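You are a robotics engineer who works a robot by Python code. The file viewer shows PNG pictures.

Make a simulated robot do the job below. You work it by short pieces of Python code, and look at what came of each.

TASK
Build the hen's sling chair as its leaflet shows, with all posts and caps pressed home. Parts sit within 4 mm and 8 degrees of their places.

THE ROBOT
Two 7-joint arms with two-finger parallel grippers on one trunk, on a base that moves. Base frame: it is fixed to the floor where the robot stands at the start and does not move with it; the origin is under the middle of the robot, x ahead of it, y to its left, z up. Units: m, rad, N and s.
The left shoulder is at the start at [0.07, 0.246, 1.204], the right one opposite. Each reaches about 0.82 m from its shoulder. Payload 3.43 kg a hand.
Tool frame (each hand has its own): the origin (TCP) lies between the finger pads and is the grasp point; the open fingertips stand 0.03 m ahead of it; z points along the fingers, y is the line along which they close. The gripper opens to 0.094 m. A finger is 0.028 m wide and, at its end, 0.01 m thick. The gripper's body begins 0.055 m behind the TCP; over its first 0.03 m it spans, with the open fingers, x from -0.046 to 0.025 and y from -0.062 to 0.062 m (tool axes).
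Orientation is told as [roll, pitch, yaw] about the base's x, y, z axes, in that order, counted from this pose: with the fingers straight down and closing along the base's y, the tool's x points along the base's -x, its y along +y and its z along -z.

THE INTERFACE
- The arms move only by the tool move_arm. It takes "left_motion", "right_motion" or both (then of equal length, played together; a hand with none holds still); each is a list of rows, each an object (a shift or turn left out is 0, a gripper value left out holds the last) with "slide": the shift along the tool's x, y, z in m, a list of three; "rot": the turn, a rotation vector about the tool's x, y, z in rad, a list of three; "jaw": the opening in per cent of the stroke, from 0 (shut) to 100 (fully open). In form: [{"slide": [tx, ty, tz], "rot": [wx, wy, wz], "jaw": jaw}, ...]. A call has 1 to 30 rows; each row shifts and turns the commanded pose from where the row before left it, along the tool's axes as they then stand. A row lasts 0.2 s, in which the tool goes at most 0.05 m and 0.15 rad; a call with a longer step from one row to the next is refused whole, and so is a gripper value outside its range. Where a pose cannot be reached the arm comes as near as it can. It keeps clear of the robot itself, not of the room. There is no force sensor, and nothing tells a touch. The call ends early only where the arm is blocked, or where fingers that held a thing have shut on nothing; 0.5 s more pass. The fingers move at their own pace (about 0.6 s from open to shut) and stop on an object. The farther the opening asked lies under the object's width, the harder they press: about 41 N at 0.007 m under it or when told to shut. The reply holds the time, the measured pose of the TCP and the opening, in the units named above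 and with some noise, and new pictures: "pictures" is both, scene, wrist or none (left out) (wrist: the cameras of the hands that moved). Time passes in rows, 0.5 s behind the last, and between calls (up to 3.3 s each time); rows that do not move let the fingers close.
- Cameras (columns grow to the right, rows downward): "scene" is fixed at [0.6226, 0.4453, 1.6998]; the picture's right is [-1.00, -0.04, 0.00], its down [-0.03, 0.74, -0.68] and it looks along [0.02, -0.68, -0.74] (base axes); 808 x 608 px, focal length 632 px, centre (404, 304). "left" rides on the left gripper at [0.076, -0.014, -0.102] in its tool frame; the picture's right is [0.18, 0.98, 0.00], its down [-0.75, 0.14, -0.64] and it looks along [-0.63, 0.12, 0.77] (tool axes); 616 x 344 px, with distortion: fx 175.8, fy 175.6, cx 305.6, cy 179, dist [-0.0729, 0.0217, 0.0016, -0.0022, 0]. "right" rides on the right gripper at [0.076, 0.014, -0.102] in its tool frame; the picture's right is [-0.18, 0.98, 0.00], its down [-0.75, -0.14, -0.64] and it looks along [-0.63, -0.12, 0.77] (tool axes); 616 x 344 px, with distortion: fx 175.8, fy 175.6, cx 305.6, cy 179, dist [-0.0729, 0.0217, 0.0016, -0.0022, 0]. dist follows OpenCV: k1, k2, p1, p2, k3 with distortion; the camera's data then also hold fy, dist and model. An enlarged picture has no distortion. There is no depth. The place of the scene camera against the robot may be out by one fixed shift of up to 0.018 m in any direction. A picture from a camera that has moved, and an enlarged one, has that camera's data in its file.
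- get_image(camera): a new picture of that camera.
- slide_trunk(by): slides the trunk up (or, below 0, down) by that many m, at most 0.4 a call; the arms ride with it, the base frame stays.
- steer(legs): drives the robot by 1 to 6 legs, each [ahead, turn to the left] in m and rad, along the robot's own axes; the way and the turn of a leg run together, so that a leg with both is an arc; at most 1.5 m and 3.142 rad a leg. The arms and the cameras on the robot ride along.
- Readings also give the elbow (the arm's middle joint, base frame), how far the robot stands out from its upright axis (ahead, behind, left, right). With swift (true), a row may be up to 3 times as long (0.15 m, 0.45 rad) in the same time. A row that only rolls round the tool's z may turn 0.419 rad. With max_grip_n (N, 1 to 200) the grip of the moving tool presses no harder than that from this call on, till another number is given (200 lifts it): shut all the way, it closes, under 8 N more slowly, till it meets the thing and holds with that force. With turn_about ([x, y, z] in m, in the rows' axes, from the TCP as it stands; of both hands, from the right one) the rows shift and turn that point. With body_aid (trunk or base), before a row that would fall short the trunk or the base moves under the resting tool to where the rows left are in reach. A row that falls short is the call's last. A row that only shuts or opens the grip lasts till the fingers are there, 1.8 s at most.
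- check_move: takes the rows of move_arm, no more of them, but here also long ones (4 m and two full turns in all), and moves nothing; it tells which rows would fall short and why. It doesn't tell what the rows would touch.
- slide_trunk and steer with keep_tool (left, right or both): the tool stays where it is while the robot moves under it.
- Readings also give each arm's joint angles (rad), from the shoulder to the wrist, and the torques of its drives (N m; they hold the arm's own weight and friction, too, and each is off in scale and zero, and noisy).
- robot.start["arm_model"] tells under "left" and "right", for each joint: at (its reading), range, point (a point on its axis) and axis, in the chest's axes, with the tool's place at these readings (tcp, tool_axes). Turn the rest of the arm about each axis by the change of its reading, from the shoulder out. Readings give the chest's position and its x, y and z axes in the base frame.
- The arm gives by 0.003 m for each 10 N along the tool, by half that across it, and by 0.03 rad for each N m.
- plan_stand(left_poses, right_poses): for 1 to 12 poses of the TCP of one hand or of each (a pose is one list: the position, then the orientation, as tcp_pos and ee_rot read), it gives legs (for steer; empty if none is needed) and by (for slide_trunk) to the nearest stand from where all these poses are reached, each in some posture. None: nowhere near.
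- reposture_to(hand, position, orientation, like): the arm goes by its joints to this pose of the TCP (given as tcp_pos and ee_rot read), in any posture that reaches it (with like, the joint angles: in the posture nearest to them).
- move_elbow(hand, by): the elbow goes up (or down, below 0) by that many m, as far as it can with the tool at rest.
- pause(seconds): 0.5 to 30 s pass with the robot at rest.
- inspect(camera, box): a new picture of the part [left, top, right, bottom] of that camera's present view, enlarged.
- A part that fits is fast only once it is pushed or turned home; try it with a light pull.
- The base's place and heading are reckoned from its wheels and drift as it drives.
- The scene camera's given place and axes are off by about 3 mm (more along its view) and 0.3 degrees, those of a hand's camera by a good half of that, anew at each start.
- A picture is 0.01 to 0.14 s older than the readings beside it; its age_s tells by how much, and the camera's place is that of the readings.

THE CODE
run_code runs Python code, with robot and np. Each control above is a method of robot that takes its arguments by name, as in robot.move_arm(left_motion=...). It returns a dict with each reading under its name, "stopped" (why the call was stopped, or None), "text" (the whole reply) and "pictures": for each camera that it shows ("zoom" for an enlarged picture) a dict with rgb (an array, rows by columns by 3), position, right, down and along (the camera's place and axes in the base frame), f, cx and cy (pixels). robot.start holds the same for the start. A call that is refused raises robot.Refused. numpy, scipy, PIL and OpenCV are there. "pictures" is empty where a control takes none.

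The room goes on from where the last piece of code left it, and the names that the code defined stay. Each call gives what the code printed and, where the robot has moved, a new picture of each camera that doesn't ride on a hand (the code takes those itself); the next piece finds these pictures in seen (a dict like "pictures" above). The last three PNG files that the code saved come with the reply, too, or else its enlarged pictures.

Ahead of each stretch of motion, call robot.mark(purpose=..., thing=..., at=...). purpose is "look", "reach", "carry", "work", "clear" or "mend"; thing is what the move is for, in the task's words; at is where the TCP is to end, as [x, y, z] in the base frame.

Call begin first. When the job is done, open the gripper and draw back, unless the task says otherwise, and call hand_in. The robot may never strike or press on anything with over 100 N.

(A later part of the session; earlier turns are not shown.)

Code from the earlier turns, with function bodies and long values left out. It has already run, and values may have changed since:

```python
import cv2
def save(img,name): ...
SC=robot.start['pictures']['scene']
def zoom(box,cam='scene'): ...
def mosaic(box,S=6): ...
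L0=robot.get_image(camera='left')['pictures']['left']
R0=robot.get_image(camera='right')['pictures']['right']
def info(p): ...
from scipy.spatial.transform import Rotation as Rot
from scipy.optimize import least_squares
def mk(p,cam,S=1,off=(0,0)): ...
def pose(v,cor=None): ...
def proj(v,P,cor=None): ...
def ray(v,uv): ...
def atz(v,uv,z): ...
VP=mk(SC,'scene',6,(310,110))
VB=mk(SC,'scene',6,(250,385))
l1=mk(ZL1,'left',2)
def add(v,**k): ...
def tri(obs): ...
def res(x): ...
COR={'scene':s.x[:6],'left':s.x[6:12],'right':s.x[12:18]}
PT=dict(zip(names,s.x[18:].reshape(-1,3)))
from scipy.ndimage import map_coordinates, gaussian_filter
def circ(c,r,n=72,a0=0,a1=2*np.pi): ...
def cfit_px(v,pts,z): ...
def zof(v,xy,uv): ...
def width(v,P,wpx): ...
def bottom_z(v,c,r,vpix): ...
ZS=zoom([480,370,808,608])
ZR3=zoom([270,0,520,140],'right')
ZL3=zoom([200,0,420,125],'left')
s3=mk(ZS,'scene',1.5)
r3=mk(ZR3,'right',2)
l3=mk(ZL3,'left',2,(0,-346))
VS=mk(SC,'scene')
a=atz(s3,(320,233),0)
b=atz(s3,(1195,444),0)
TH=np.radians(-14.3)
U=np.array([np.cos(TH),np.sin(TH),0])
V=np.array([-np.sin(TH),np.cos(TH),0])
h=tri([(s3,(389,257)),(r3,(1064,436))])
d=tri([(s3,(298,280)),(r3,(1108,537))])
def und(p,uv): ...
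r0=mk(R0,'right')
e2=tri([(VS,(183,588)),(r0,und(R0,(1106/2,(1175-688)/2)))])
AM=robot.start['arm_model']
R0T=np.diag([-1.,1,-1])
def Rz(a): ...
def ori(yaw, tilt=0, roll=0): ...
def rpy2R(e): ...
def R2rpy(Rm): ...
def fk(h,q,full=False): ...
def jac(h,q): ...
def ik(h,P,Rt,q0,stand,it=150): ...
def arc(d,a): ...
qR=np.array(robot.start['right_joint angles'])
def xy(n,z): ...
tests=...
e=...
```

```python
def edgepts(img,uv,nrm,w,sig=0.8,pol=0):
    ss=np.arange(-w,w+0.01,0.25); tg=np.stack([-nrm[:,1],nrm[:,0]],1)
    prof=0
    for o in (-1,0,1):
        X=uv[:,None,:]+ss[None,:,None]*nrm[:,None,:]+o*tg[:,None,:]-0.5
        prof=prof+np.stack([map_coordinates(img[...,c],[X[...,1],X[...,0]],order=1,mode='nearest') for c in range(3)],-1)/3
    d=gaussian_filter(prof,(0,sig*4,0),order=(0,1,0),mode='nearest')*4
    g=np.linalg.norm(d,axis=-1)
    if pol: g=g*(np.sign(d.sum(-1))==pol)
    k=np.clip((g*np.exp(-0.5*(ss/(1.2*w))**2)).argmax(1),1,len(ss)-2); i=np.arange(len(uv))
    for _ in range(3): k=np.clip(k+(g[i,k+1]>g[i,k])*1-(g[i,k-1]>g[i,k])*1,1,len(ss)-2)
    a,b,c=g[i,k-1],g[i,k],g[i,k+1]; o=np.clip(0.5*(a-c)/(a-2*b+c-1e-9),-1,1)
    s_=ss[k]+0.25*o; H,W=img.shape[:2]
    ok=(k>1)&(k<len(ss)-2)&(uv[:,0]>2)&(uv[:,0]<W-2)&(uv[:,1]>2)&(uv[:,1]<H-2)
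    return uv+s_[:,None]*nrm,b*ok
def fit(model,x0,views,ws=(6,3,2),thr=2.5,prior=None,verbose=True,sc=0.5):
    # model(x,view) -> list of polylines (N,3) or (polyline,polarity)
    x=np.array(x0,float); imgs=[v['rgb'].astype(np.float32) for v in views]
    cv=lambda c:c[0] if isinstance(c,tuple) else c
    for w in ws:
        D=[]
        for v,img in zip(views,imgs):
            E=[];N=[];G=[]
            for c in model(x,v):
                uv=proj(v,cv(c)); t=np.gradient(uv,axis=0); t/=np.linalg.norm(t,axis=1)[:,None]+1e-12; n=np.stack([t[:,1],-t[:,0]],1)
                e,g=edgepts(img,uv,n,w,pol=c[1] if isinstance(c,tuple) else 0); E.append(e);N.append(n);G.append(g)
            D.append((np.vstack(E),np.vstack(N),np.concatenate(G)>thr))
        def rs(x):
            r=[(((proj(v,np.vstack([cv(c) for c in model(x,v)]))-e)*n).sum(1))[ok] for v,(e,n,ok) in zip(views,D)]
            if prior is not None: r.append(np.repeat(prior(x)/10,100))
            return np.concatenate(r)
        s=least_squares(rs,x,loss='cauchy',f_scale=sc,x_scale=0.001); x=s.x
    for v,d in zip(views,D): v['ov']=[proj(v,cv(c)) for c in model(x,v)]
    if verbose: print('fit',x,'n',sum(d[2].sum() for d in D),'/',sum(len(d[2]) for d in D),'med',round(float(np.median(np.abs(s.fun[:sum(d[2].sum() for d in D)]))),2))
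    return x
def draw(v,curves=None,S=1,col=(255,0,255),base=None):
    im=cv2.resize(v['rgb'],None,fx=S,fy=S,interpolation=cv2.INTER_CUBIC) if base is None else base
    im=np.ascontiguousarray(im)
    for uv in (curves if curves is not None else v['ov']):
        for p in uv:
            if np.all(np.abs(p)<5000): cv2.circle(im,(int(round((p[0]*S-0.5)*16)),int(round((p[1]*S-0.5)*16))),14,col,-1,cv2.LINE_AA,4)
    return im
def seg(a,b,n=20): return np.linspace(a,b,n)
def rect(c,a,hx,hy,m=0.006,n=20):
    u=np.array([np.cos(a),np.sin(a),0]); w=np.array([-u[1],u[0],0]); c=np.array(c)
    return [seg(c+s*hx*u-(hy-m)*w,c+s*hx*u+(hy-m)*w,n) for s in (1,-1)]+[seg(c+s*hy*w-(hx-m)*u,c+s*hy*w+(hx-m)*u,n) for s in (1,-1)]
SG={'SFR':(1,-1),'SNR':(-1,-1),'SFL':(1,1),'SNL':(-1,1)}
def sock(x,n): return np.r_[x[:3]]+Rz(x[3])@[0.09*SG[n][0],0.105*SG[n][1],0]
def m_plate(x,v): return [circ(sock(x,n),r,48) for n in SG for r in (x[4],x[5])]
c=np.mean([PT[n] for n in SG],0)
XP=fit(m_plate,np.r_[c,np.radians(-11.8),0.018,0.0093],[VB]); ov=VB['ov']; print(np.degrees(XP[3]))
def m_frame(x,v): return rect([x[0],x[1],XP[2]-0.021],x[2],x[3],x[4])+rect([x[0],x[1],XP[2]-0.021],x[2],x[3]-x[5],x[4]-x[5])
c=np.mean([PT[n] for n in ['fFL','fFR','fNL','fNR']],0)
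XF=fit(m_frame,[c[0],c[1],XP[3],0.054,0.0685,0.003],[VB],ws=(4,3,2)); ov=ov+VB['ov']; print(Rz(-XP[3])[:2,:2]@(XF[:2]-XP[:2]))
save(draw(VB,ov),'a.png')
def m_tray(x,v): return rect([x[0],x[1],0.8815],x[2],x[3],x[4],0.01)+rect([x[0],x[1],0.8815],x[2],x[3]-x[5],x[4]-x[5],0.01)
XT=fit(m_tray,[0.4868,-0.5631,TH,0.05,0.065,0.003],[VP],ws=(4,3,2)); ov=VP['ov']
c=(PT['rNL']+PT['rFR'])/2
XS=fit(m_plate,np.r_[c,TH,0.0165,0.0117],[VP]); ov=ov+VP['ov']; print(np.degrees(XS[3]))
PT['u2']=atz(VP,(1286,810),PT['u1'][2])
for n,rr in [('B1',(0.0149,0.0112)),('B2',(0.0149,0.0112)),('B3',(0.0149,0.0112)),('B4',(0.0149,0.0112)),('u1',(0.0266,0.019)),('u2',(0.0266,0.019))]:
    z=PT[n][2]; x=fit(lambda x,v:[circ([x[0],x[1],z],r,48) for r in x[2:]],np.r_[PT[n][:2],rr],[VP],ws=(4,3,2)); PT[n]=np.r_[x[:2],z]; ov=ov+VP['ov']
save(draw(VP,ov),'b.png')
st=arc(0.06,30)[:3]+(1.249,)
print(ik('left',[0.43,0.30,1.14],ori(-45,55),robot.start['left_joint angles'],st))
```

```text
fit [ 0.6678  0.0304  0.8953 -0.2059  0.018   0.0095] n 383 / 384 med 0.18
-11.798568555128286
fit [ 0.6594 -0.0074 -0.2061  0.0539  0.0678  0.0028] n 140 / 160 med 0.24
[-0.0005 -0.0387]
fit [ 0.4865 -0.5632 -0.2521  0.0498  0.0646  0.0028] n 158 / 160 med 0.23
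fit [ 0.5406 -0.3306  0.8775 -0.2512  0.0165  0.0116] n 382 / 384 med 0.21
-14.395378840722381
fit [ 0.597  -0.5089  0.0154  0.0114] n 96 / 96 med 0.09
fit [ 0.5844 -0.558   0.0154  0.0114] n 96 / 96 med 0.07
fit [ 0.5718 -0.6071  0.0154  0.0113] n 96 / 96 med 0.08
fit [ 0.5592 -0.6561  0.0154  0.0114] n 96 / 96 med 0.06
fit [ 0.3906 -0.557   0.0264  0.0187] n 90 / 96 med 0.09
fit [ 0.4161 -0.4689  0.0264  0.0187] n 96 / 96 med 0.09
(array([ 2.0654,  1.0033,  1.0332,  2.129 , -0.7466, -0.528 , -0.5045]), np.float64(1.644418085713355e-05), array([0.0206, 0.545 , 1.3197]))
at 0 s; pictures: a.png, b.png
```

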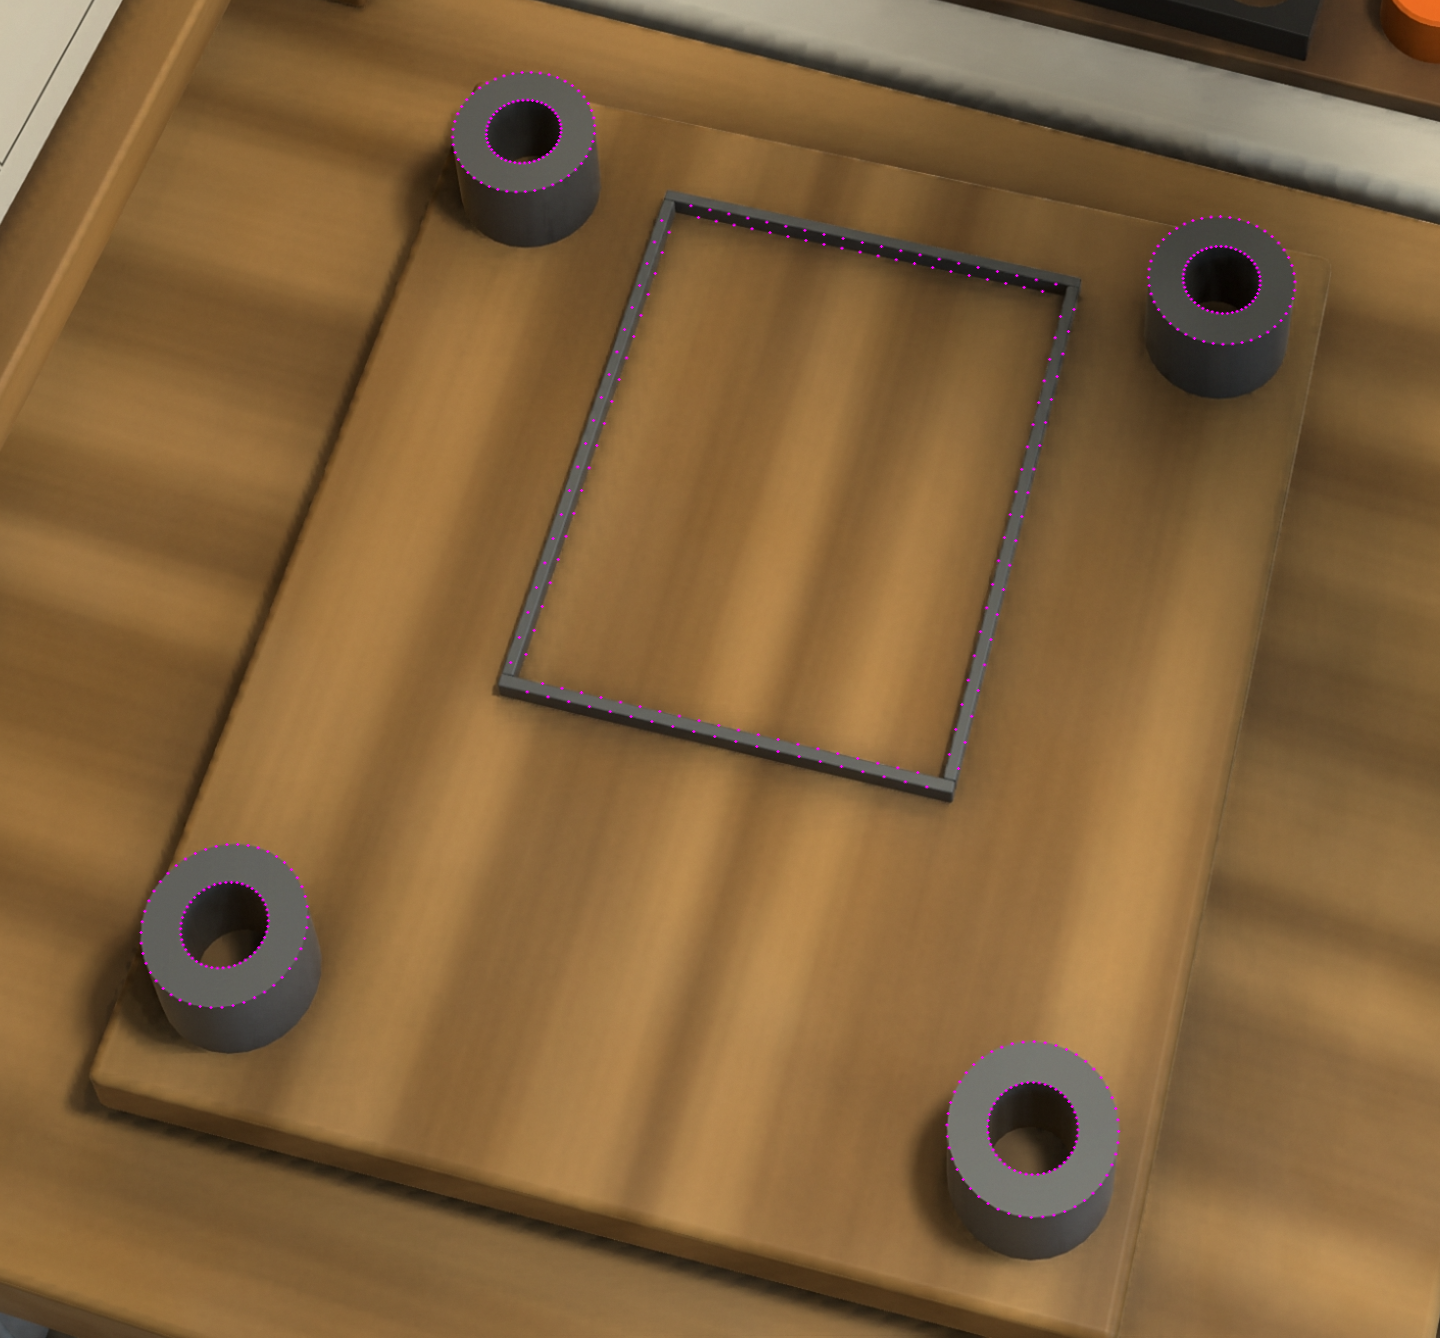

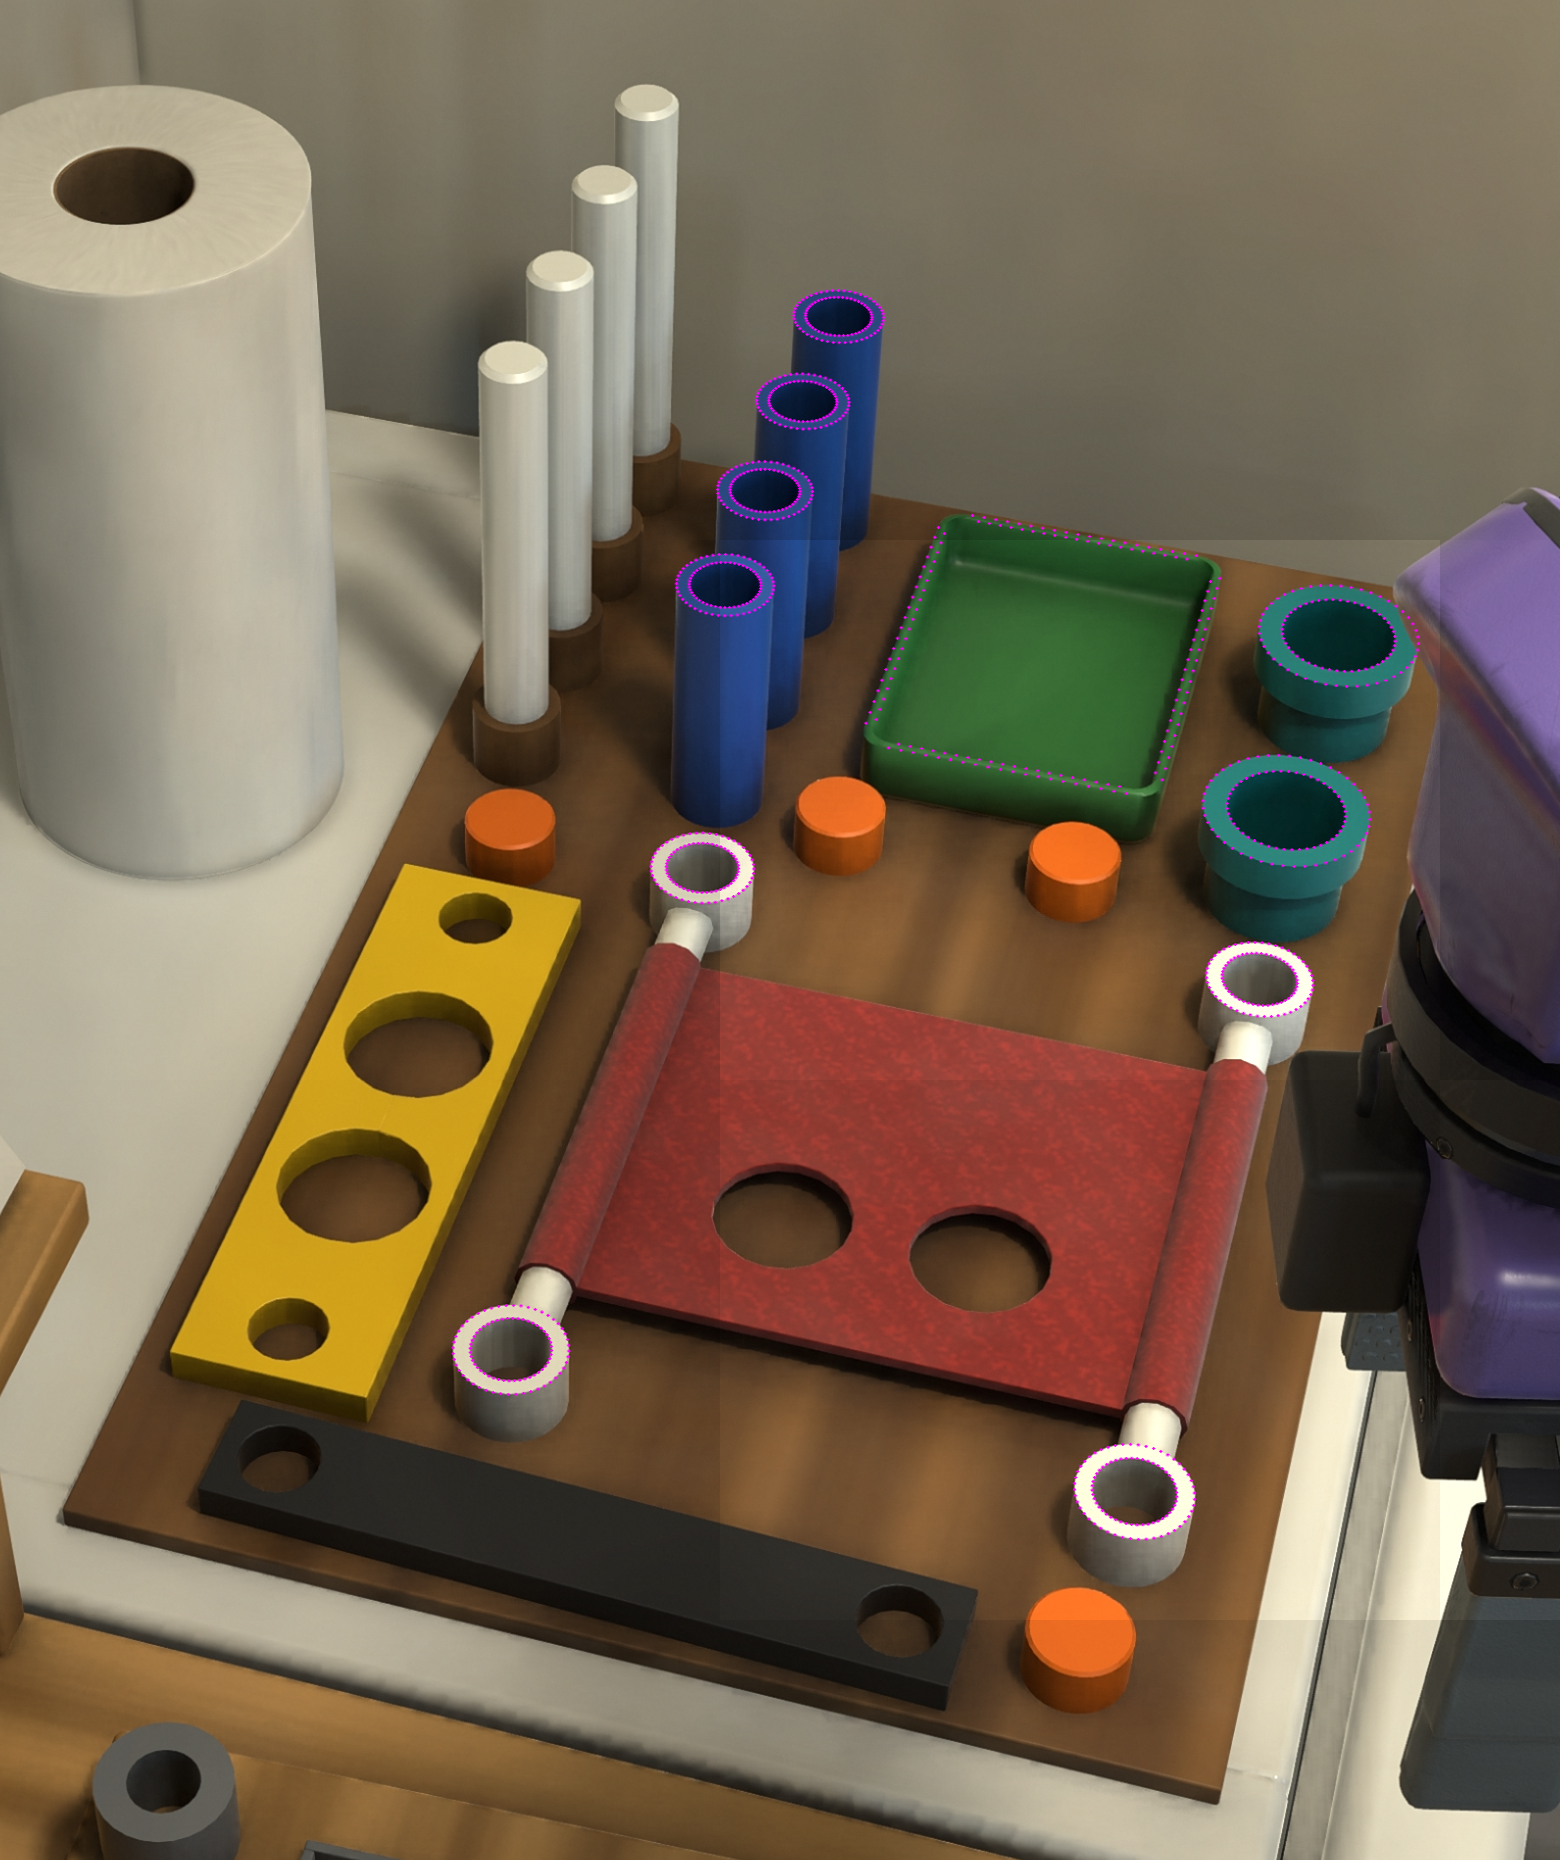

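```python
robot.mark(purpose='reach',thing='green tray (take the stand that reaches all parts and sockets)',at=[0.546,-0.366,1.231])
r=robot.slide_trunk(by=0.045); print(r['stopped'])
r=robot.steer(legs=[[0.06,0.524]]); print(r['text'])
LAST=r
```

```text
None
clock: 3.7
left_tcp_pos: [0.4534, 0.2483, 1.1907]
left_ee_rot: [0.0, -0.002, 0.541]
left_grip_width: 0.0939
left_joint angles: [2.623, -0.024, 0.73, 1.59, 0.037, -1.368, 1.203]
left_joint torques: [11.56, 5.27, 3.22, -7.15, 0.12, 0.14, -0.12]
left_elbow: [0.142, 0.3222, 1.4911]
right_tcp_pos: [0.5551, -0.3551, 1.2316]
right_ee_rot: [-0.002, 0.0, 0.543]
right_grip_width: 0.094
right_joint angles: [2.833, -0.047, -1.272, 1.934, 0.731, -1.393, -0.995]
right_joint torques: [5.39, -10.26, -3.12, -5.03, 0.01, 0.02, 0.06]
right_elbow: [0.3339, -0.122, 1.5229]
trunk travel left (down, up): [-0.83, 0.01]
robot x, y, heading: [0.0544, 0.0177, 0.536]
stands out: [0.515, 0.272, 0.312, 0.636]
chest position: [0.0571, 0.0158, 1.2508]
chest axes: [[0.8572, 0.515, -0.0008], [-0.515, 0.8572, -0.0003], [0.0005, 0.0006, 1.0]]
at 4 s; pictures: scene
```

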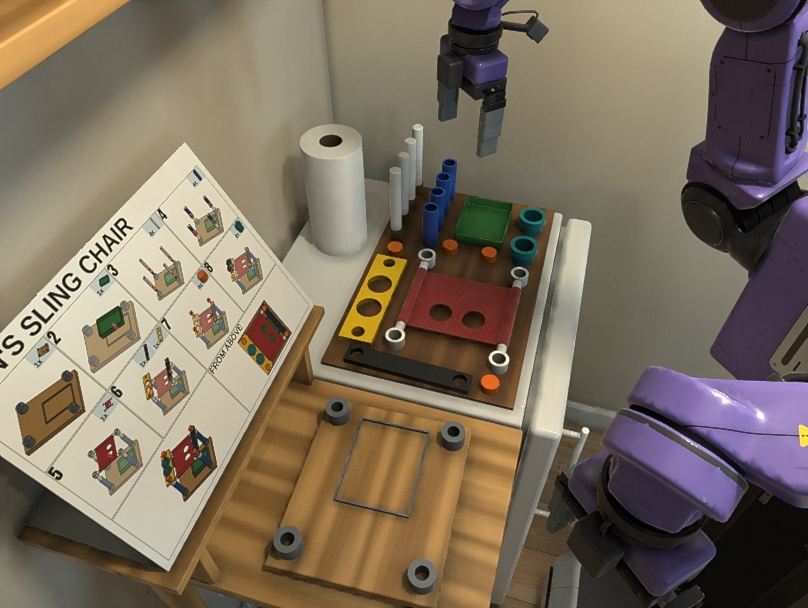

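```python
def wide(cam): return robot.get_image(camera=cam)['pictures'][cam]
def pdist(p,cam,P):
    v=mk(p,cam); uv=proj(v,np.atleast_2d(P))
    if 'dist' not in p: return uv
    q=(uv-[v['cx'],v['cy']])/v['f']
    K=np.array([[p['f'],0,p['cx']],[0,p['fy'],p['cy']],[0,0,1]])
    return cv2.projectPoints(np.c_[q,np.ones(len(q))],np.zeros(3),np.zeros(3),K,p['dist'])[0][:,0]
def look(cam,P,S=6,p=None):
    p=p or (SC if cam=='scene' else wide(cam)); H,W=p['rgb'].shape[:2]
    u,v=pdist(p,cam,P)[0]; w,h=W/S,H/S
    l=int(np.clip(u-w/2,0,W-w)); t=int(np.clip(v-h/2,0,H-h))
    return mk(zoom([l,t,int(l+w),int(t+h)],cam),cam)
def tile(ims,nc=2):
    H=max(i.shape[0] for i in ims); W=max(i.shape[1] for i in ims); nr=-(-len(ims)//nc)
    o=np.zeros((H*nr,W*nc,3),np.uint8)
    for k,i in enumerate(ims): o[k//nc*H:k//nc*H+i.shape[0],k%nc*W:k%nc*W+i.shape[1]]=i
    return o
def up(im,S=2): return cv2.resize(im,None,fx=S,fy=S,interpolation=cv2.INTER_CUBIC)
wr=wide('right'); wl=wide('left'); print(info(wr))
save(tile([up(wr['rgb']),up(wl['rgb'])],1),'a.png')
v=look('scene',LAST['right_tcp_pos']+np.array([0,0,0.05]),3.5)
Rt=rpy2R(LAST['right_ee_rot']); P=np.array(LAST['right_tcp_pos'])
cs=[proj(v,P+seg([-0.014,s*0.047,0.03],[0.014,s*0.047,0.03],8)@Rt.T) for s in (1,-1)]+[proj(v,P+seg([-0.014,s*0.057,0.03],[0.014,s*0.057,0.03],8)@Rt.T) for s in (1,-1)]
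save(draw(v,cs,2),'b.png')
```

```text
{'position': array([ 0.4826, -0.3821,  1.3335]), 'right': array([-0.3483,  0.9374, -0.002 ]), 'down': array([0.7185, 0.2684, 0.6417]), 'along': array([ 0.602 ,  0.2221, -0.767 ]), 'f': 175.8, 'cx': 305.6, 'cy': 179.0, 'fy': 175.6, 'dist': array([-0.0729,  0.0217,  0.0016, -0.0022,  0.    ]), 'model': 'radial', 'age_s': 0.039}
at 4 s; pictures: a.png, b.png
```

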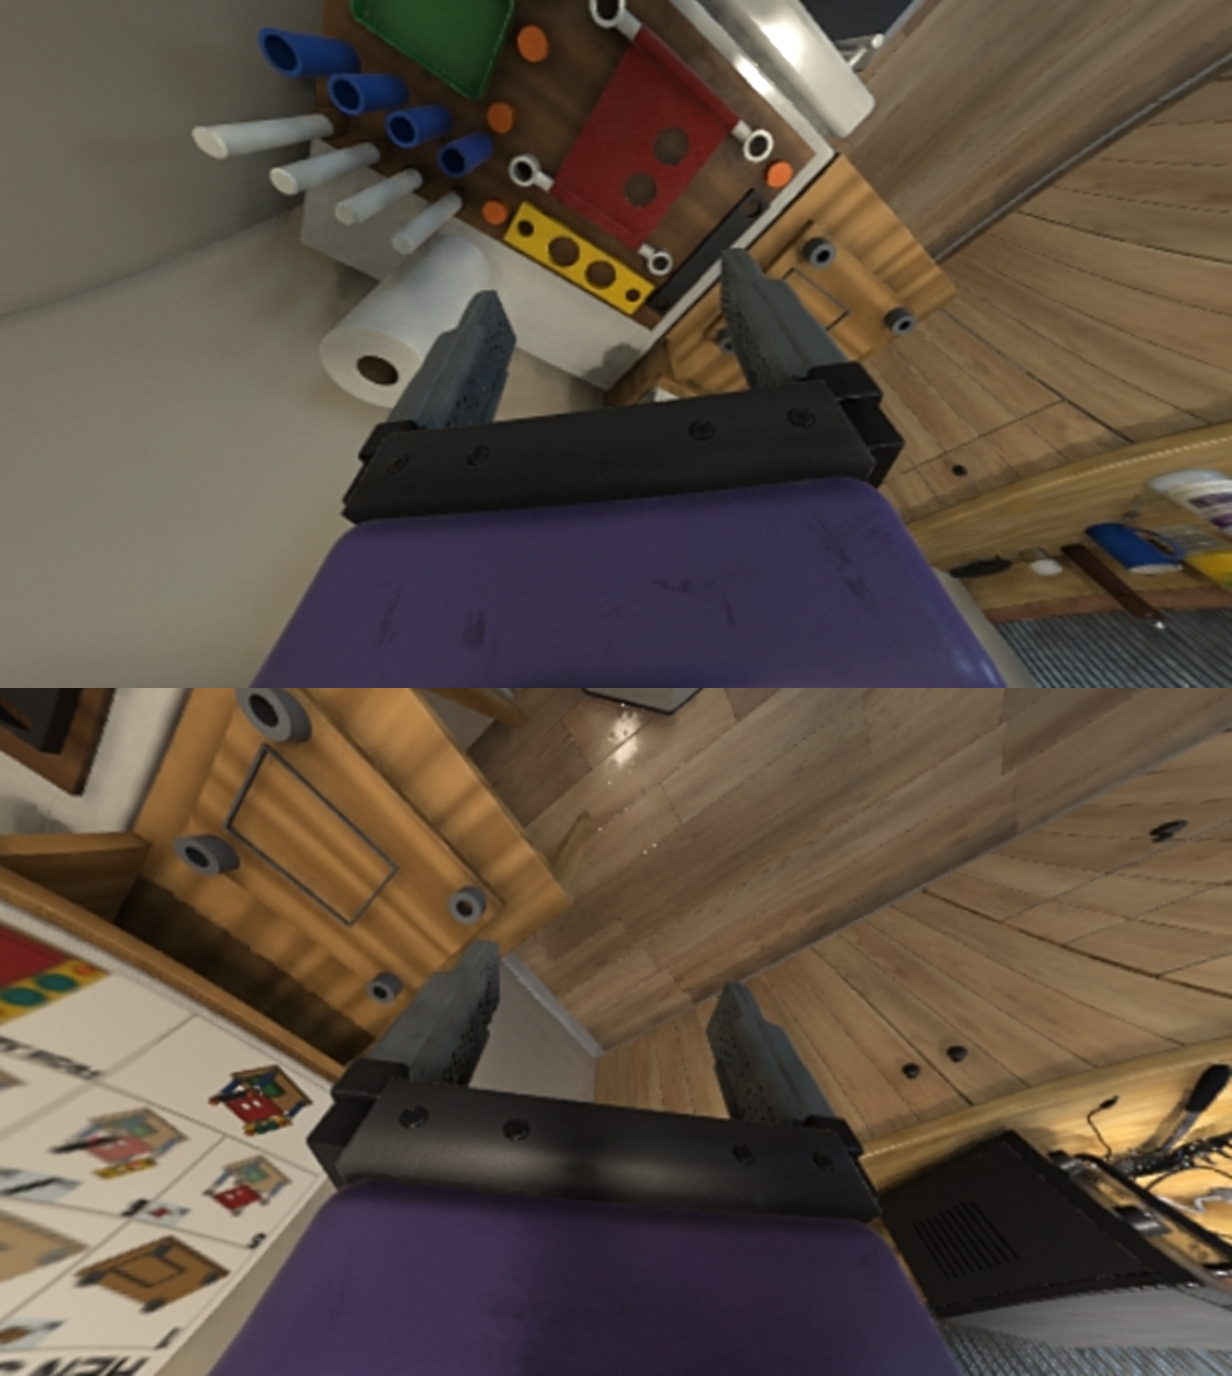

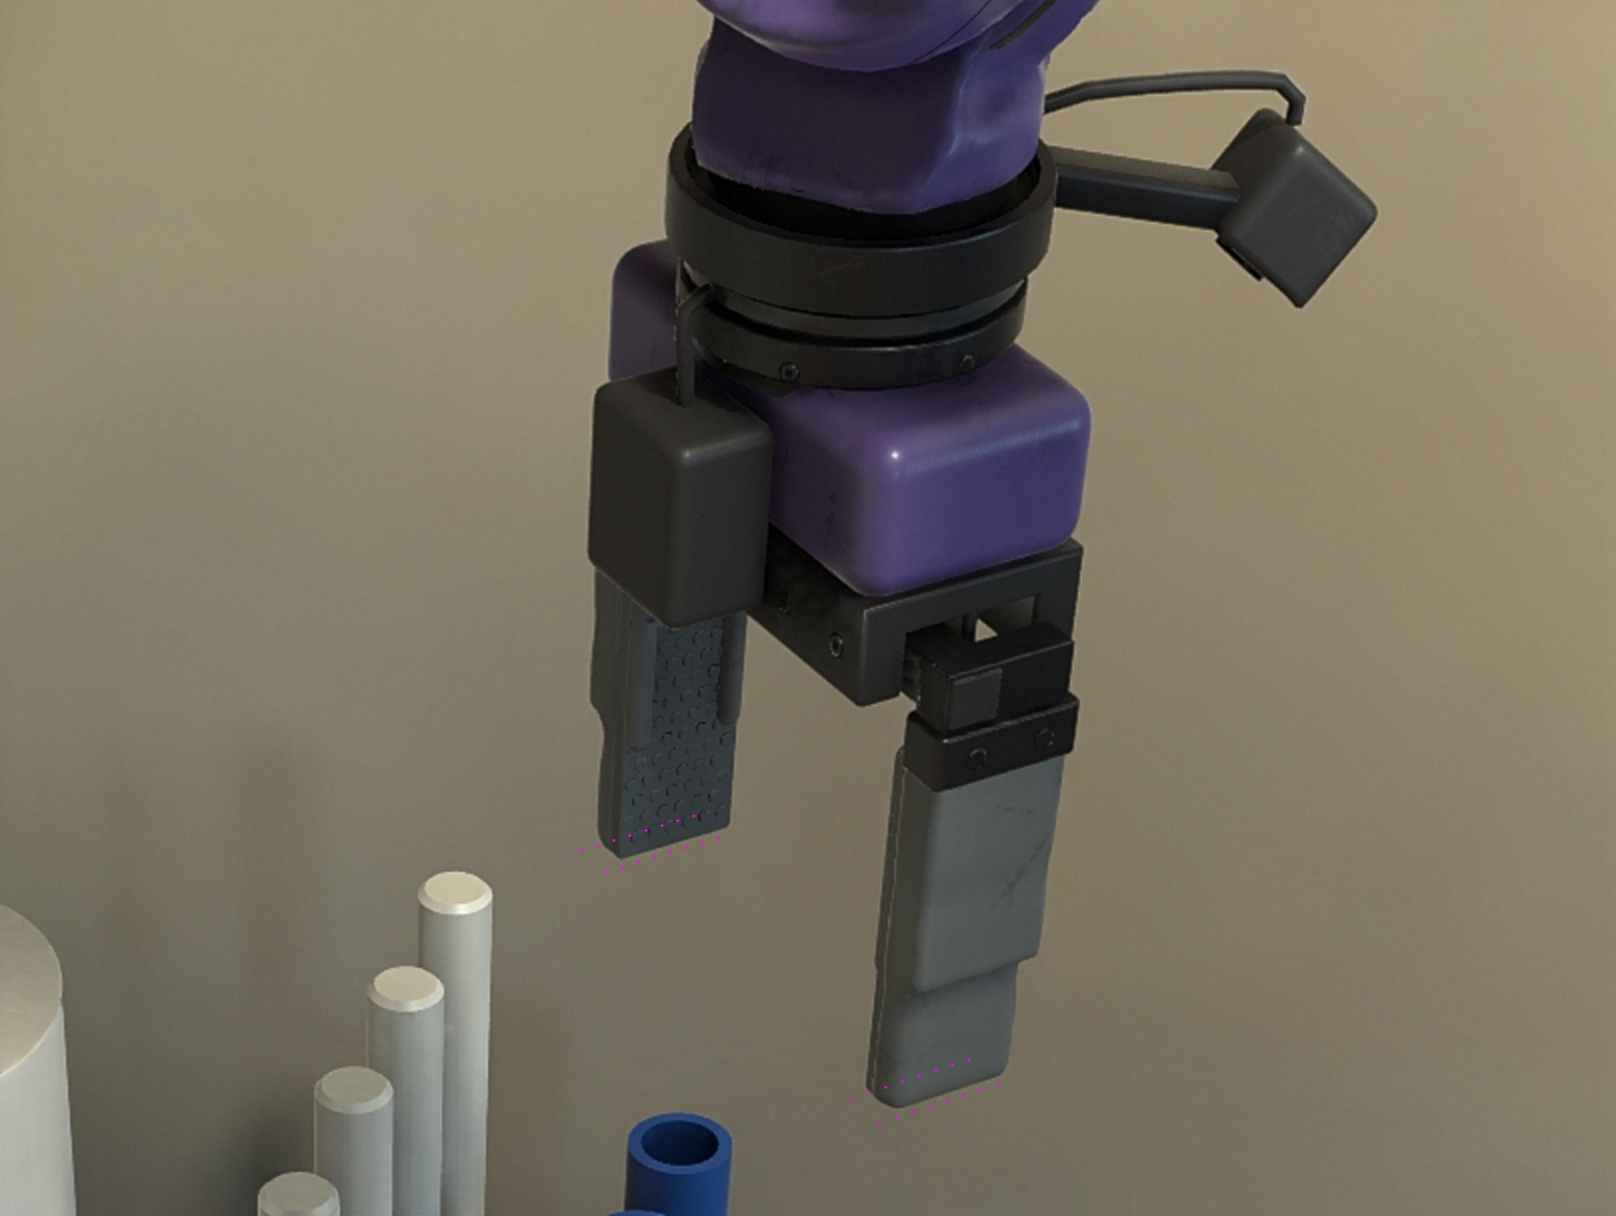

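```python
for n in SG: PT[n]=sock(XP,n); PT['r'+n[1:]]=sock(XS,n)
PT['y4']=atz(VP,(288,1328),0.869); PT['bF']=atz(VP,(280,1459),0.869)
PT['h1']=atz(VP,(782,1215),0.870); PT['h2']=atz(VP,(980,1258),0.870)
RAD={**{n:(0.018,0.0095) for n in SG},**{'r'+n[1:]:(0.0165,0.0116) for n in SG},**{'B%d'%i:(0.0154,0.0114) for i in (1,2,3,4)},'u1':(0.0264,0.0187),'u2':(0.0264,0.0187),'y1':(0.0117,),'y4':(0.0117,),'y2':(0.0228,),'y3':(0.0228,),'bN':(0.0117,),'bF':(0.0117,),'h1':(0.021,),'h2':(0.021,)}
def coarse(v,curves,rng=30):
    g=gaussian_filter(v['rgb'].astype(np.float32),(1.2,1.2,0)); gx=np.gradient(g,axis=1); gy=np.gradient(g,axis=0)
    uv=[];N=[]
    for c in curves:
        p=proj(v,c); t=np.gradient(p,axis=0); t/=np.linalg.norm(t,axis=1)[:,None]; uv.append(p); N.append(np.stack([t[:,1],-t[:,0]],1))
    uv=np.vstack(uv);N=np.vstack(N); H,W=g.shape[:2]
    d=np.stack(np.meshgrid(np.arange(-rng,rng+1),np.arange(-rng,rng+1)),-1).reshape(-1,2)
    X=np.floor(uv[None]+d[:,None]).astype(int); xs=np.clip(X[...,0],0,W-1); ys=np.clip(X[...,1],0,H-1)
    m=np.linalg.norm(gx[ys,xs]*N[None,:,0:1]+gy[ys,xs]*N[None,:,1:2],axis=-1)
    return d[np.sqrt(np.minimum(m,12)).sum(1).argmax()]
def centre(v,n,P=None,rng=30,rad=None):
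    P=PT[n] if P is None else P; rad=rad or RAD[n]; z=P[2]
    d=coarse(v,[circ(P,r,48) for r in rad],rng); P1=atz(v,proj(v,P)+d,z)
    x=fit(lambda x,v:[circ([x[0],x[1],z],r,48) for r in x[2:]],np.r_[P1[:2],rad],[v],ws=(3,2,2),thr=1.5,verbose=False,prior=lambda x:(x[2:]-rad)/0.0003)
    Q=np.r_[x[:2],z]; return proj(v,Q),Q,x[2:]
OB=[]  # (view,name,uv,station)
def observe(cam,names,station,show='a.png',P=None,rng=30):
    p=SC if cam=='scene' else wide(cam); ims=[]; out={}
    for n in names:
        v=look(cam,PT[n],6 if cam=='scene' else min(6,110*np.linalg.norm(PT[n]-p['position'])/(176*RAD[n][0])),p); uv,Q,rr=centre(v,n,rng=rng); im=draw(v)
        x0=int(np.clip(uv[0]-150,0,im.shape[1]-300)); y0=int(np.clip(uv[1]-150,0,im.shape[0]-300)); im=im[y0:y0+300,x0:x0+300].copy()
        cv2.putText(im,n,(5,20),0,0.7,(255,255,0),2); ims.append(im)
        w={k:v[k] for k in v if k not in('rgb','ov')}; OB.append((w,n,uv,station)); out[n]=Q
        print(cam,n,np.round((Q-PT[n])[:2]*1000,1),np.round(rr*1000,1))
    save(tile(ims,6),show); return out
_=observe('scene',list(RAD),'S','a.png',rng=8)
_=observe('right',['B1','B2','B3','B4','rFR','rFL','rNL','y1','y2','y3','y4','SNR','SNL','h1','h2'],'R1','b.png')
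_=observe('left',['SNL','SFL','SFR','SNR'],'L1','c.png')
```

```text
scene SFR [-0.  0.] [18.   9.5]
scene SNR [-0.   0.1] [18.   9.5]
scene SFL [-0. -0.] [18.   9.5]
scene SNL [-0.1  0. ] [18.   9.5]
scene rFR [0. 0.] [16.5 11.6]
scene rNR [-0.   0.2] [16.5 11.6]
scene rFL [-0.  -0.1] [16.5 11.6]
scene rNL [-0.2  0.1] [16.5 11.6]
scene B1 [-0.1  0.1] [15.4 11.4]
scene B2 [-0.1  0.1] [15.4 11.4]
scene B3 [-0.1  0. ] [15.4 11.4]
scene B4 [-0.1  0. ] [15.4 11.4]
scene u1 [-0.1  0. ] [26.4 18.7]
scene u2 [-0.1  0. ] [26.4 18.7]
scene y1 [-0.2  0.4] [11.7]
scene y4 [-0.2  0.4] [11.8]
scene y2 [-0.2  0.2] [23.1]
scene y3 [-0.1  0.3] [23.1]
scene bN [-0.2  0.3] [11.8]
scene bF [0.2 0. ] [11.8]
scene h1 [-0.3 -0.1] [20.9]
scene h2 [-0.2 -0. ] [20.9]
right B1 [3.2 3.7] [15.3 11.3]
right B2 [3.7 3.9] [15.3 11.3]
right B3 [4.2 4. ] [15.3 11.3]
right B4 [4.8 4.2] [15.2 11.3]
right rFR [3.9 7.2] [16.5 11.6]
right rFL [1.8 7.6] [16.5 11.6]
right rNL [1.6 5.5] [16.5 11.6]
right y1 [2.4 5.9] [11.6]
right y2 [2.4 6.8] [22.9]
right y3 [1.7 6.7] [22.9]
right y4 [1.  6.9] [11.7]
right SNR [-0.1  5.4] [17.9  9.4]
right SNL [-2.3  6. ] [18.   9.4]
right h1 [1.9 5. ] [20.7]
right h2 [1.9 4.3] [20.6]
left SNL [2.2 8.3] [18.   9.5]
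left SFL [3.3 9.3] [18.   9.5]
left SFR [3.8 8.7] [18.   9.5]
left SNR [3. 8.] [18.   9.5]
at 4 s; pictures: a.png, b.png, c.png
```

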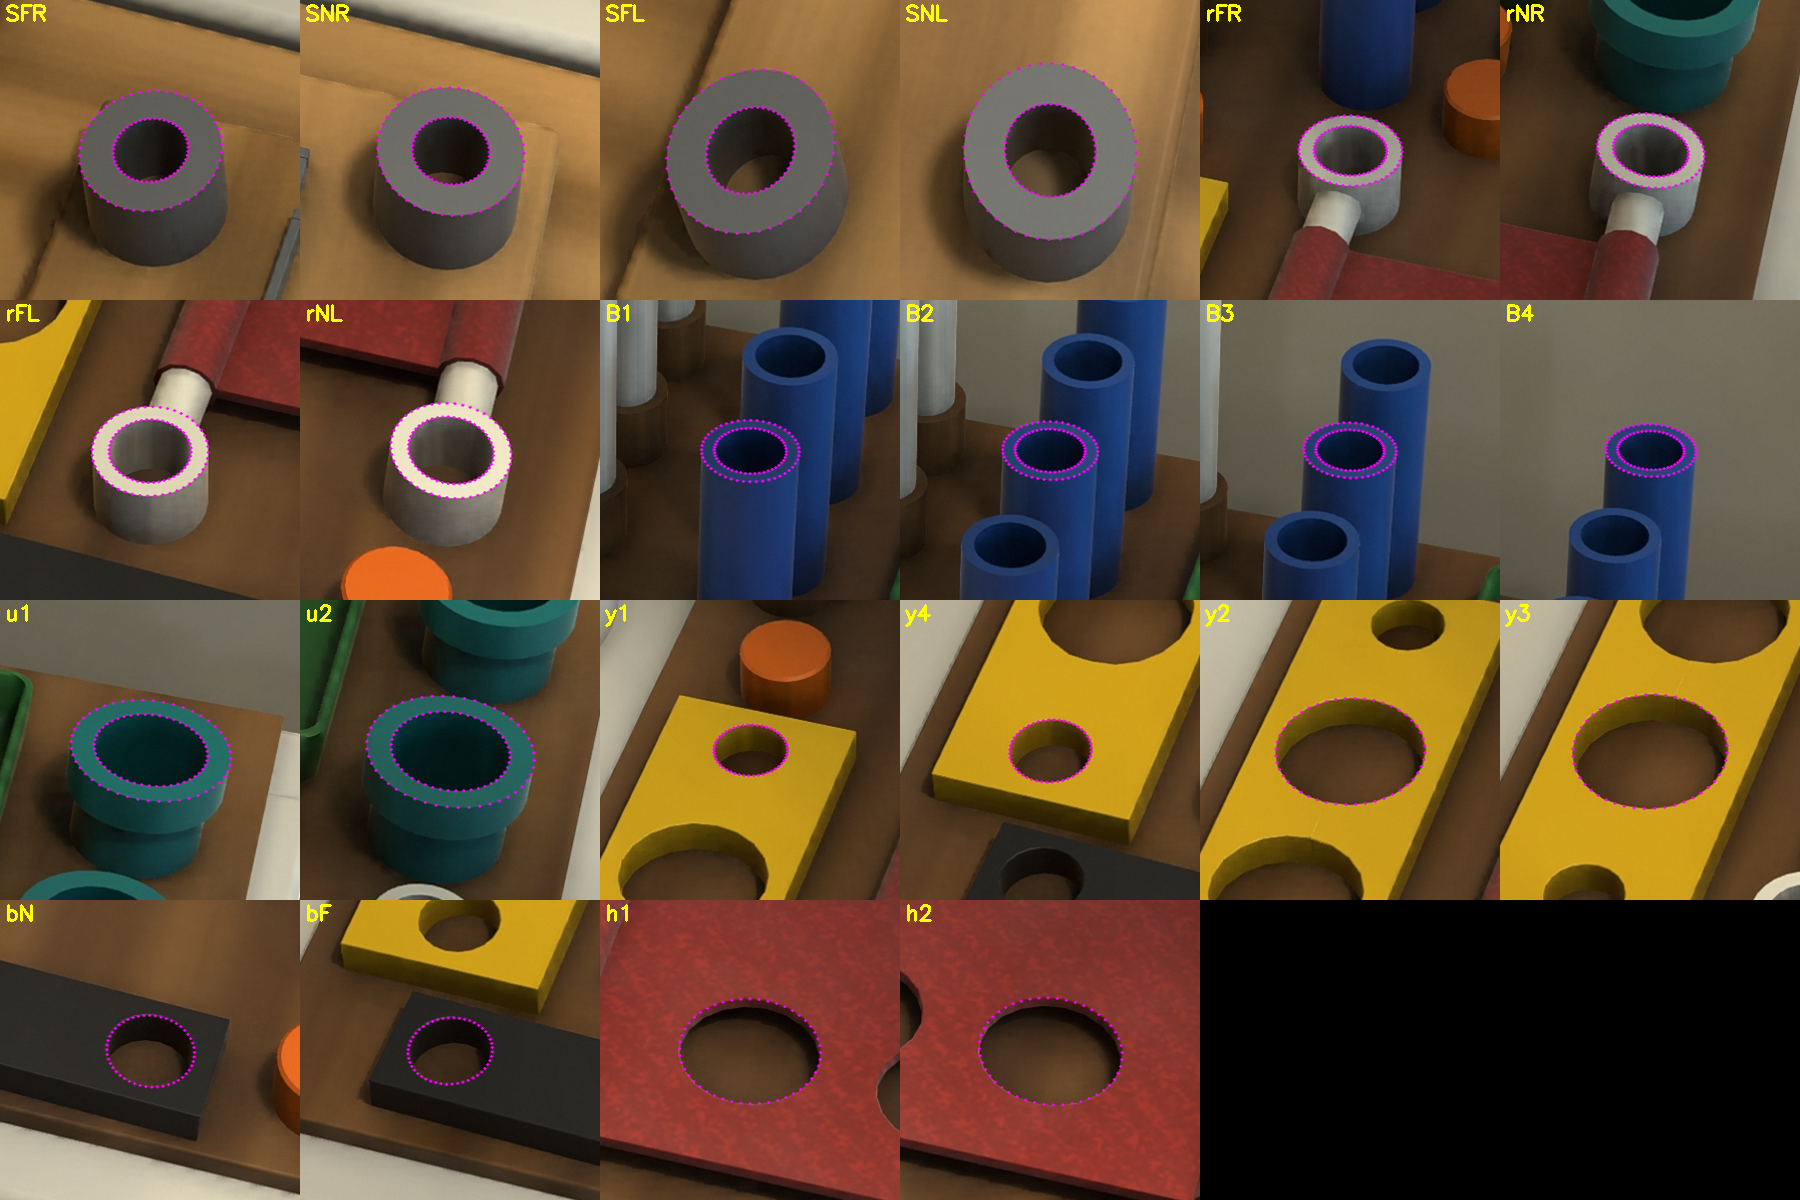

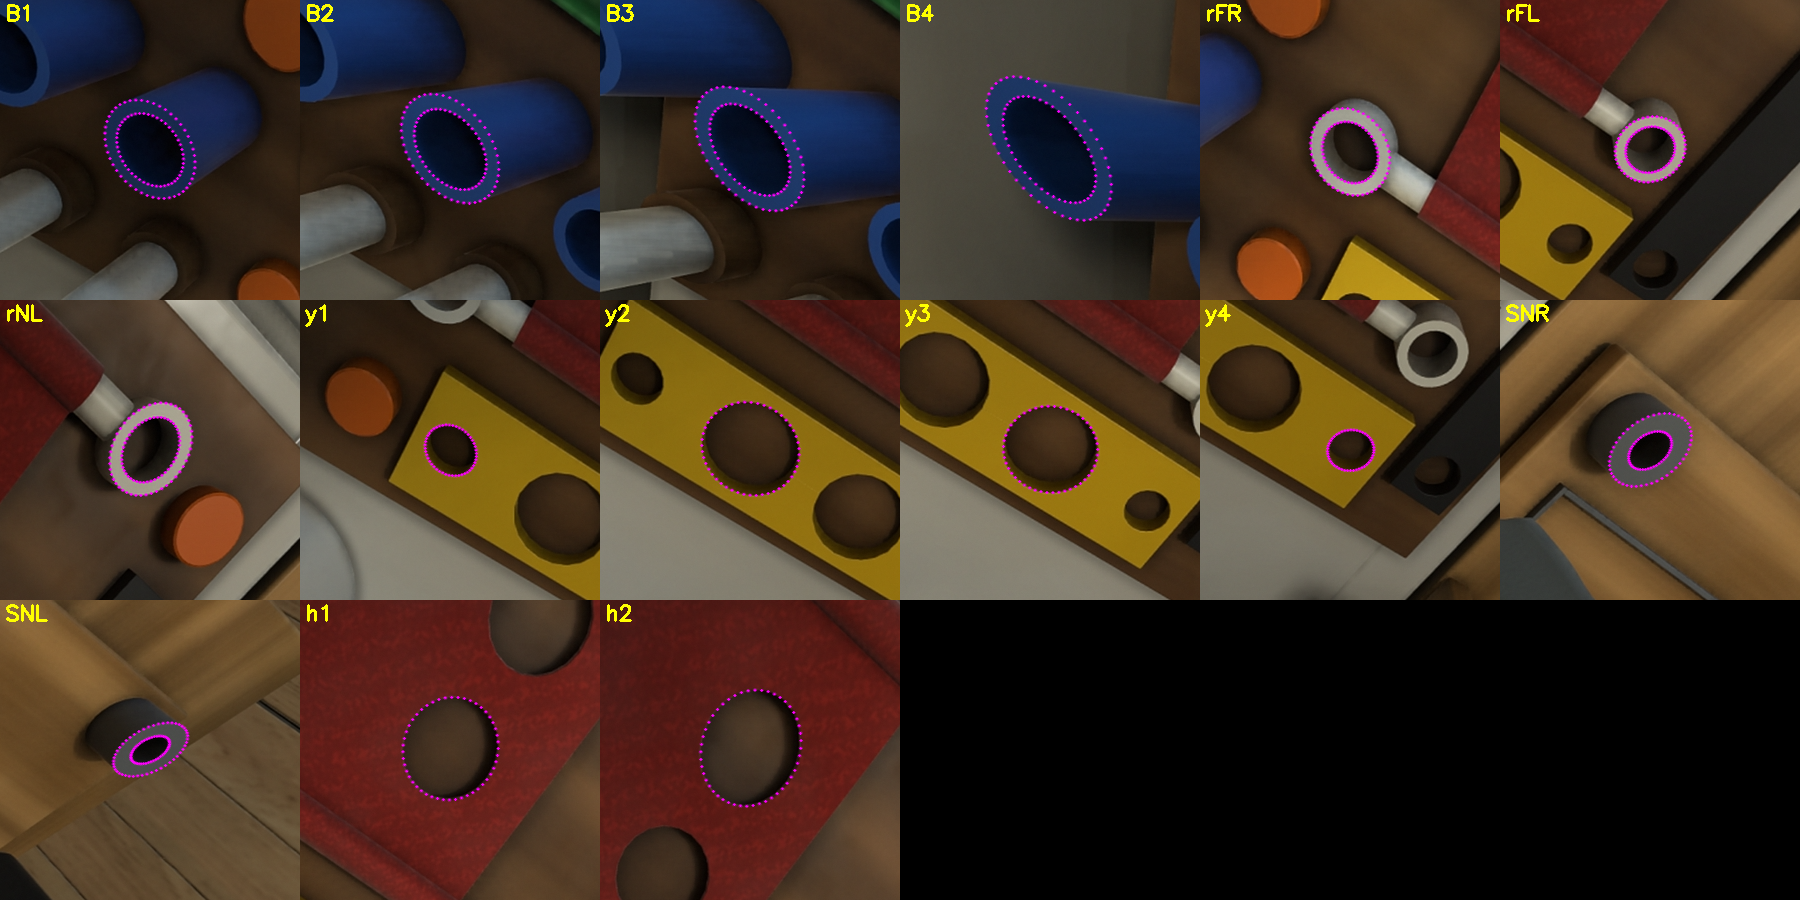

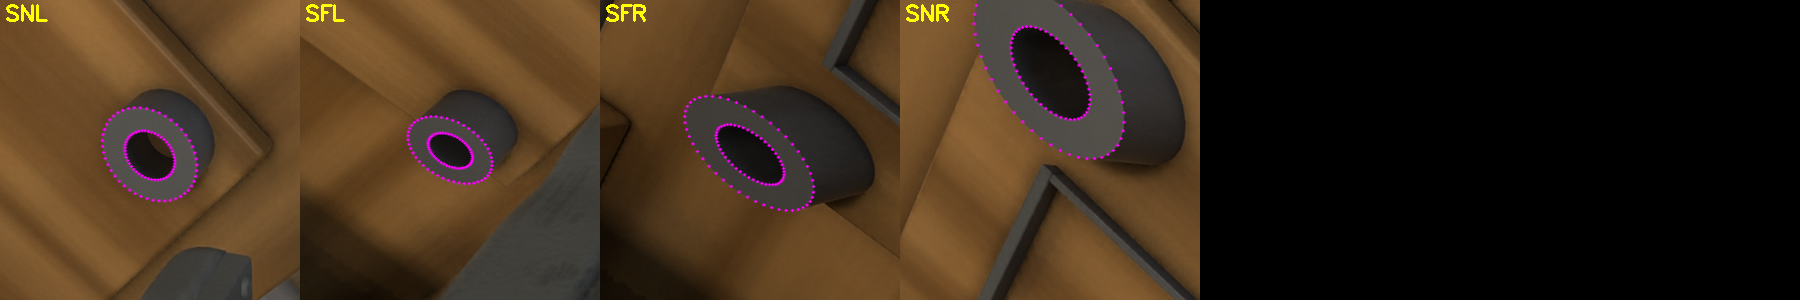

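```python
GROUPS=[list(SG),['r'+n[1:] for n in SG],['B1','B2','B3','B4'],['y1','y2','y3','y4'],['h1','h2'],['u1','u2'],['bN','bF']]
FIX=[]  # (view, world point, uv, sigma_px)
def ba(verbose=True):
    global COR
    cnt={}
    for v,n,uv,st in OB: cnt.setdefault(n,set()).add(st)
    nm=sorted(cnt); sts=sorted({o[3] for o in OB if o[3]!='S'})
    P0=np.array([PT[n] for n in nm])
    def res(x,det=False):
        cor={'scene':x[:6],'left':x[6:12],'right':x[12:18]}
        S=dict(zip(sts,x[18:18+6*len(sts)].reshape(-1,6))); S['S']=np.zeros(6)
        P=dict(zip(nm,x[18+6*len(sts):].reshape(-1,3)))
        r=[(proj(v,P[n],{v['cam']:cor[v['cam']]+S[st]})-uv)/0.4 for v,n,uv,st in OB]
        if det: return r,S,P,cor
        r+=[(proj(v,Q,cor)-uv)/sg for v,Q,uv,sg in FIX]
        r+=[x[:3]/0.012,x[3:6]/0.006,x[6:9]/0.0015,x[9:12]/0.003,x[12:15]/0.0015,x[15:18]/0.003]
        r+=[np.r_[S[s][:3]/0.0005,S[s][3:]/0.0012] for s in sts]
        for g in GROUPS:
            z=np.array([P[n][2] for n in g if n in P]); 
            if len(z): r.append((z-z.mean())/0.0001)
        r.append((np.array([P[n][2] for n in nm])-P0[:,2])/0.05)
        return np.concatenate(r)
    x0=np.concatenate([COR['scene'],COR['left'],COR['right'],np.zeros(6*len(sts)),P0.ravel()])
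    old={n:proj(VS,PT[n]) for n in PT if n not in nm}
    s=least_squares(res,x0,x_scale=0.001,loss='soft_l1',f_scale=2)
    r,S,P,COR=res(s.x,True); dz=np.median([P[n][2]-PT[n][2] for n in nm if len(cnt[n])>1])
    PT.update(P)
    for n in old: PT[n]=atz(VS,old[n],PT[n][2]+dz)
    if verbose:
        sd=np.sqrt(np.diag(np.linalg.inv(s.jac.T@s.jac)))
        print('cost',s.cost,len(s.fun),'dz',dz,'sd pt',sd[18+6*len(sts):][:3]); print(COR); print({k:v for k,v in S.items()})
        print('big',[(o[1],o[3],np.round(q*0.4,1)) for o,q in zip(OB,r) if np.abs(q).max()>2.5])
ba()
for n in sorted(PT): print(n,PT[n])
for a,b in [('SFR','SNR'),('SFL','SNL'),('SFR','SFL'),('SNR','SNL'),('rFL','rNL'),('rFL','rFR'),('y4','y1'),('y3','y2'),('bF','bN'),('h1','h2')]:
    d=PT[a]-PT[b]; print(a,b,round(np.linalg.norm(d),4),round(np.degrees(np.arctan2(d[1],d[0])),2))
P=np.array(LAST['right_tcp_pos']); Rt=rpy2R(LAST['right_ee_rot'])
def fingers(v,P,Rt,w):
    return [proj(v,P+seg([-0.014,s*w/2,0.03],[0.014,s*w/2,0.03],8)@Rt.T) for s in (1,-1)]+[proj(v,P+seg([t*0.014,s*w/2,0.03],[t*0.014,s*w/2,0.0],8)@Rt.T) for s in (1,-1) for t in (1,-1)]
v=look('scene',P+[0,0,-0.01],6); im=[draw(v,fingers(v,P,Rt,0.094))]
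for s in (1,-1):
    v=look('right',P+Rt@[0,s*0.047,0.02],4); im.append(draw(v,fingers(v,P,Rt,0.094),1.4))
save(tile(im),'a.png')
```

```text
cost 3.535676894803653 156 dz -0.002908524702155968 sd pt [0.0016 0.0021 0.002 ]
{'scene': array([ 0.008 , -0.0013, -0.0114,  0.0028, -0.0019, -0.0057]), 'left': array([-0.0003, -0.0007,  0.0007,  0.0029, -0.0008,  0.0023]), 'right': array([ 0.0002,  0.0006, -0.0006,  0.0002,  0.0004, -0.0006])}
{'L1': array([-0.    , -0.0001,  0.0001,  0.0004, -0.0001,  0.0004]), 'R1': array([ 0.    ,  0.0001, -0.0001,  0.    ,  0.0001, -0.0001]), 'S': array([0., 0., 0., 0., 0., 0.])}
big []
B1 [ 0.6014 -0.5078  0.9443]
B2 [ 0.5889 -0.5575  0.9443]
B3 [ 0.5765 -0.6072  0.9443]
B4 [ 0.5641 -0.6568  0.9443]
P1 [ 0.6696 -0.5252  1.0164]
P2 [ 0.6572 -0.5747  1.0164]
P3 [ 0.6449 -0.6242  1.0164]
P4 [ 0.6323 -0.674   1.0164]
SFL [0.7787 0.1233 0.8932]
SFR [ 0.7368 -0.0831  0.8932]
SNL [0.6017 0.1591 0.8932]
SNR [ 0.5598 -0.0474  0.8932]
bF [ 0.7201 -0.2067  0.8696]
bN [ 0.547  -0.1585  0.8696]
c1 [ 0.4986 -0.1555  0.8727]
c2 [ 0.485  -0.4659  0.8727]
c3 [ 0.5606 -0.4846  0.8727]
c4 [ 0.6688 -0.4739  0.8727]
fFL [0.7283 0.0564 0.8739]
fFR [ 0.7006 -0.0784  0.8745]
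fNL [0.6211 0.0773 0.8735]
fNR [ 0.5946 -0.0575  0.8747]
h1 [ 0.5789 -0.3076  0.8671]
h2 [ 0.5205 -0.293   0.8671]
rFL [ 0.6568 -0.2443  0.8762]
rFR [ 0.6057 -0.4487  0.8762]
rNL [ 0.4817 -0.2006  0.8762]
rNR [ 0.4304 -0.4051  0.8762]
u1 [ 0.3947 -0.5518  0.8955]
u2 [ 0.4198 -0.4632  0.8955]
y1 [ 0.678  -0.4328  0.8657]
y2 [ 0.6926 -0.3755  0.8657]
y3 [ 0.7078 -0.3152  0.8657]
y4 [ 0.7224 -0.2578  0.8657]
SFR SNR 0.1805 -11.4
SFL SNL 0.1805 -11.42
SFR SFL 0.2107 -101.46
SNR SNL 0.2107 -101.46
rFL rNL 0.1805 -13.99
rFL rFR 0.2107 75.96
y4 y1 0.1806 75.78
y3 y2 0.0623 75.8
bF bN 0.1798 -15.57
h1 h2 0.0602 -14.02
at 4 s; pictures: a.png
```

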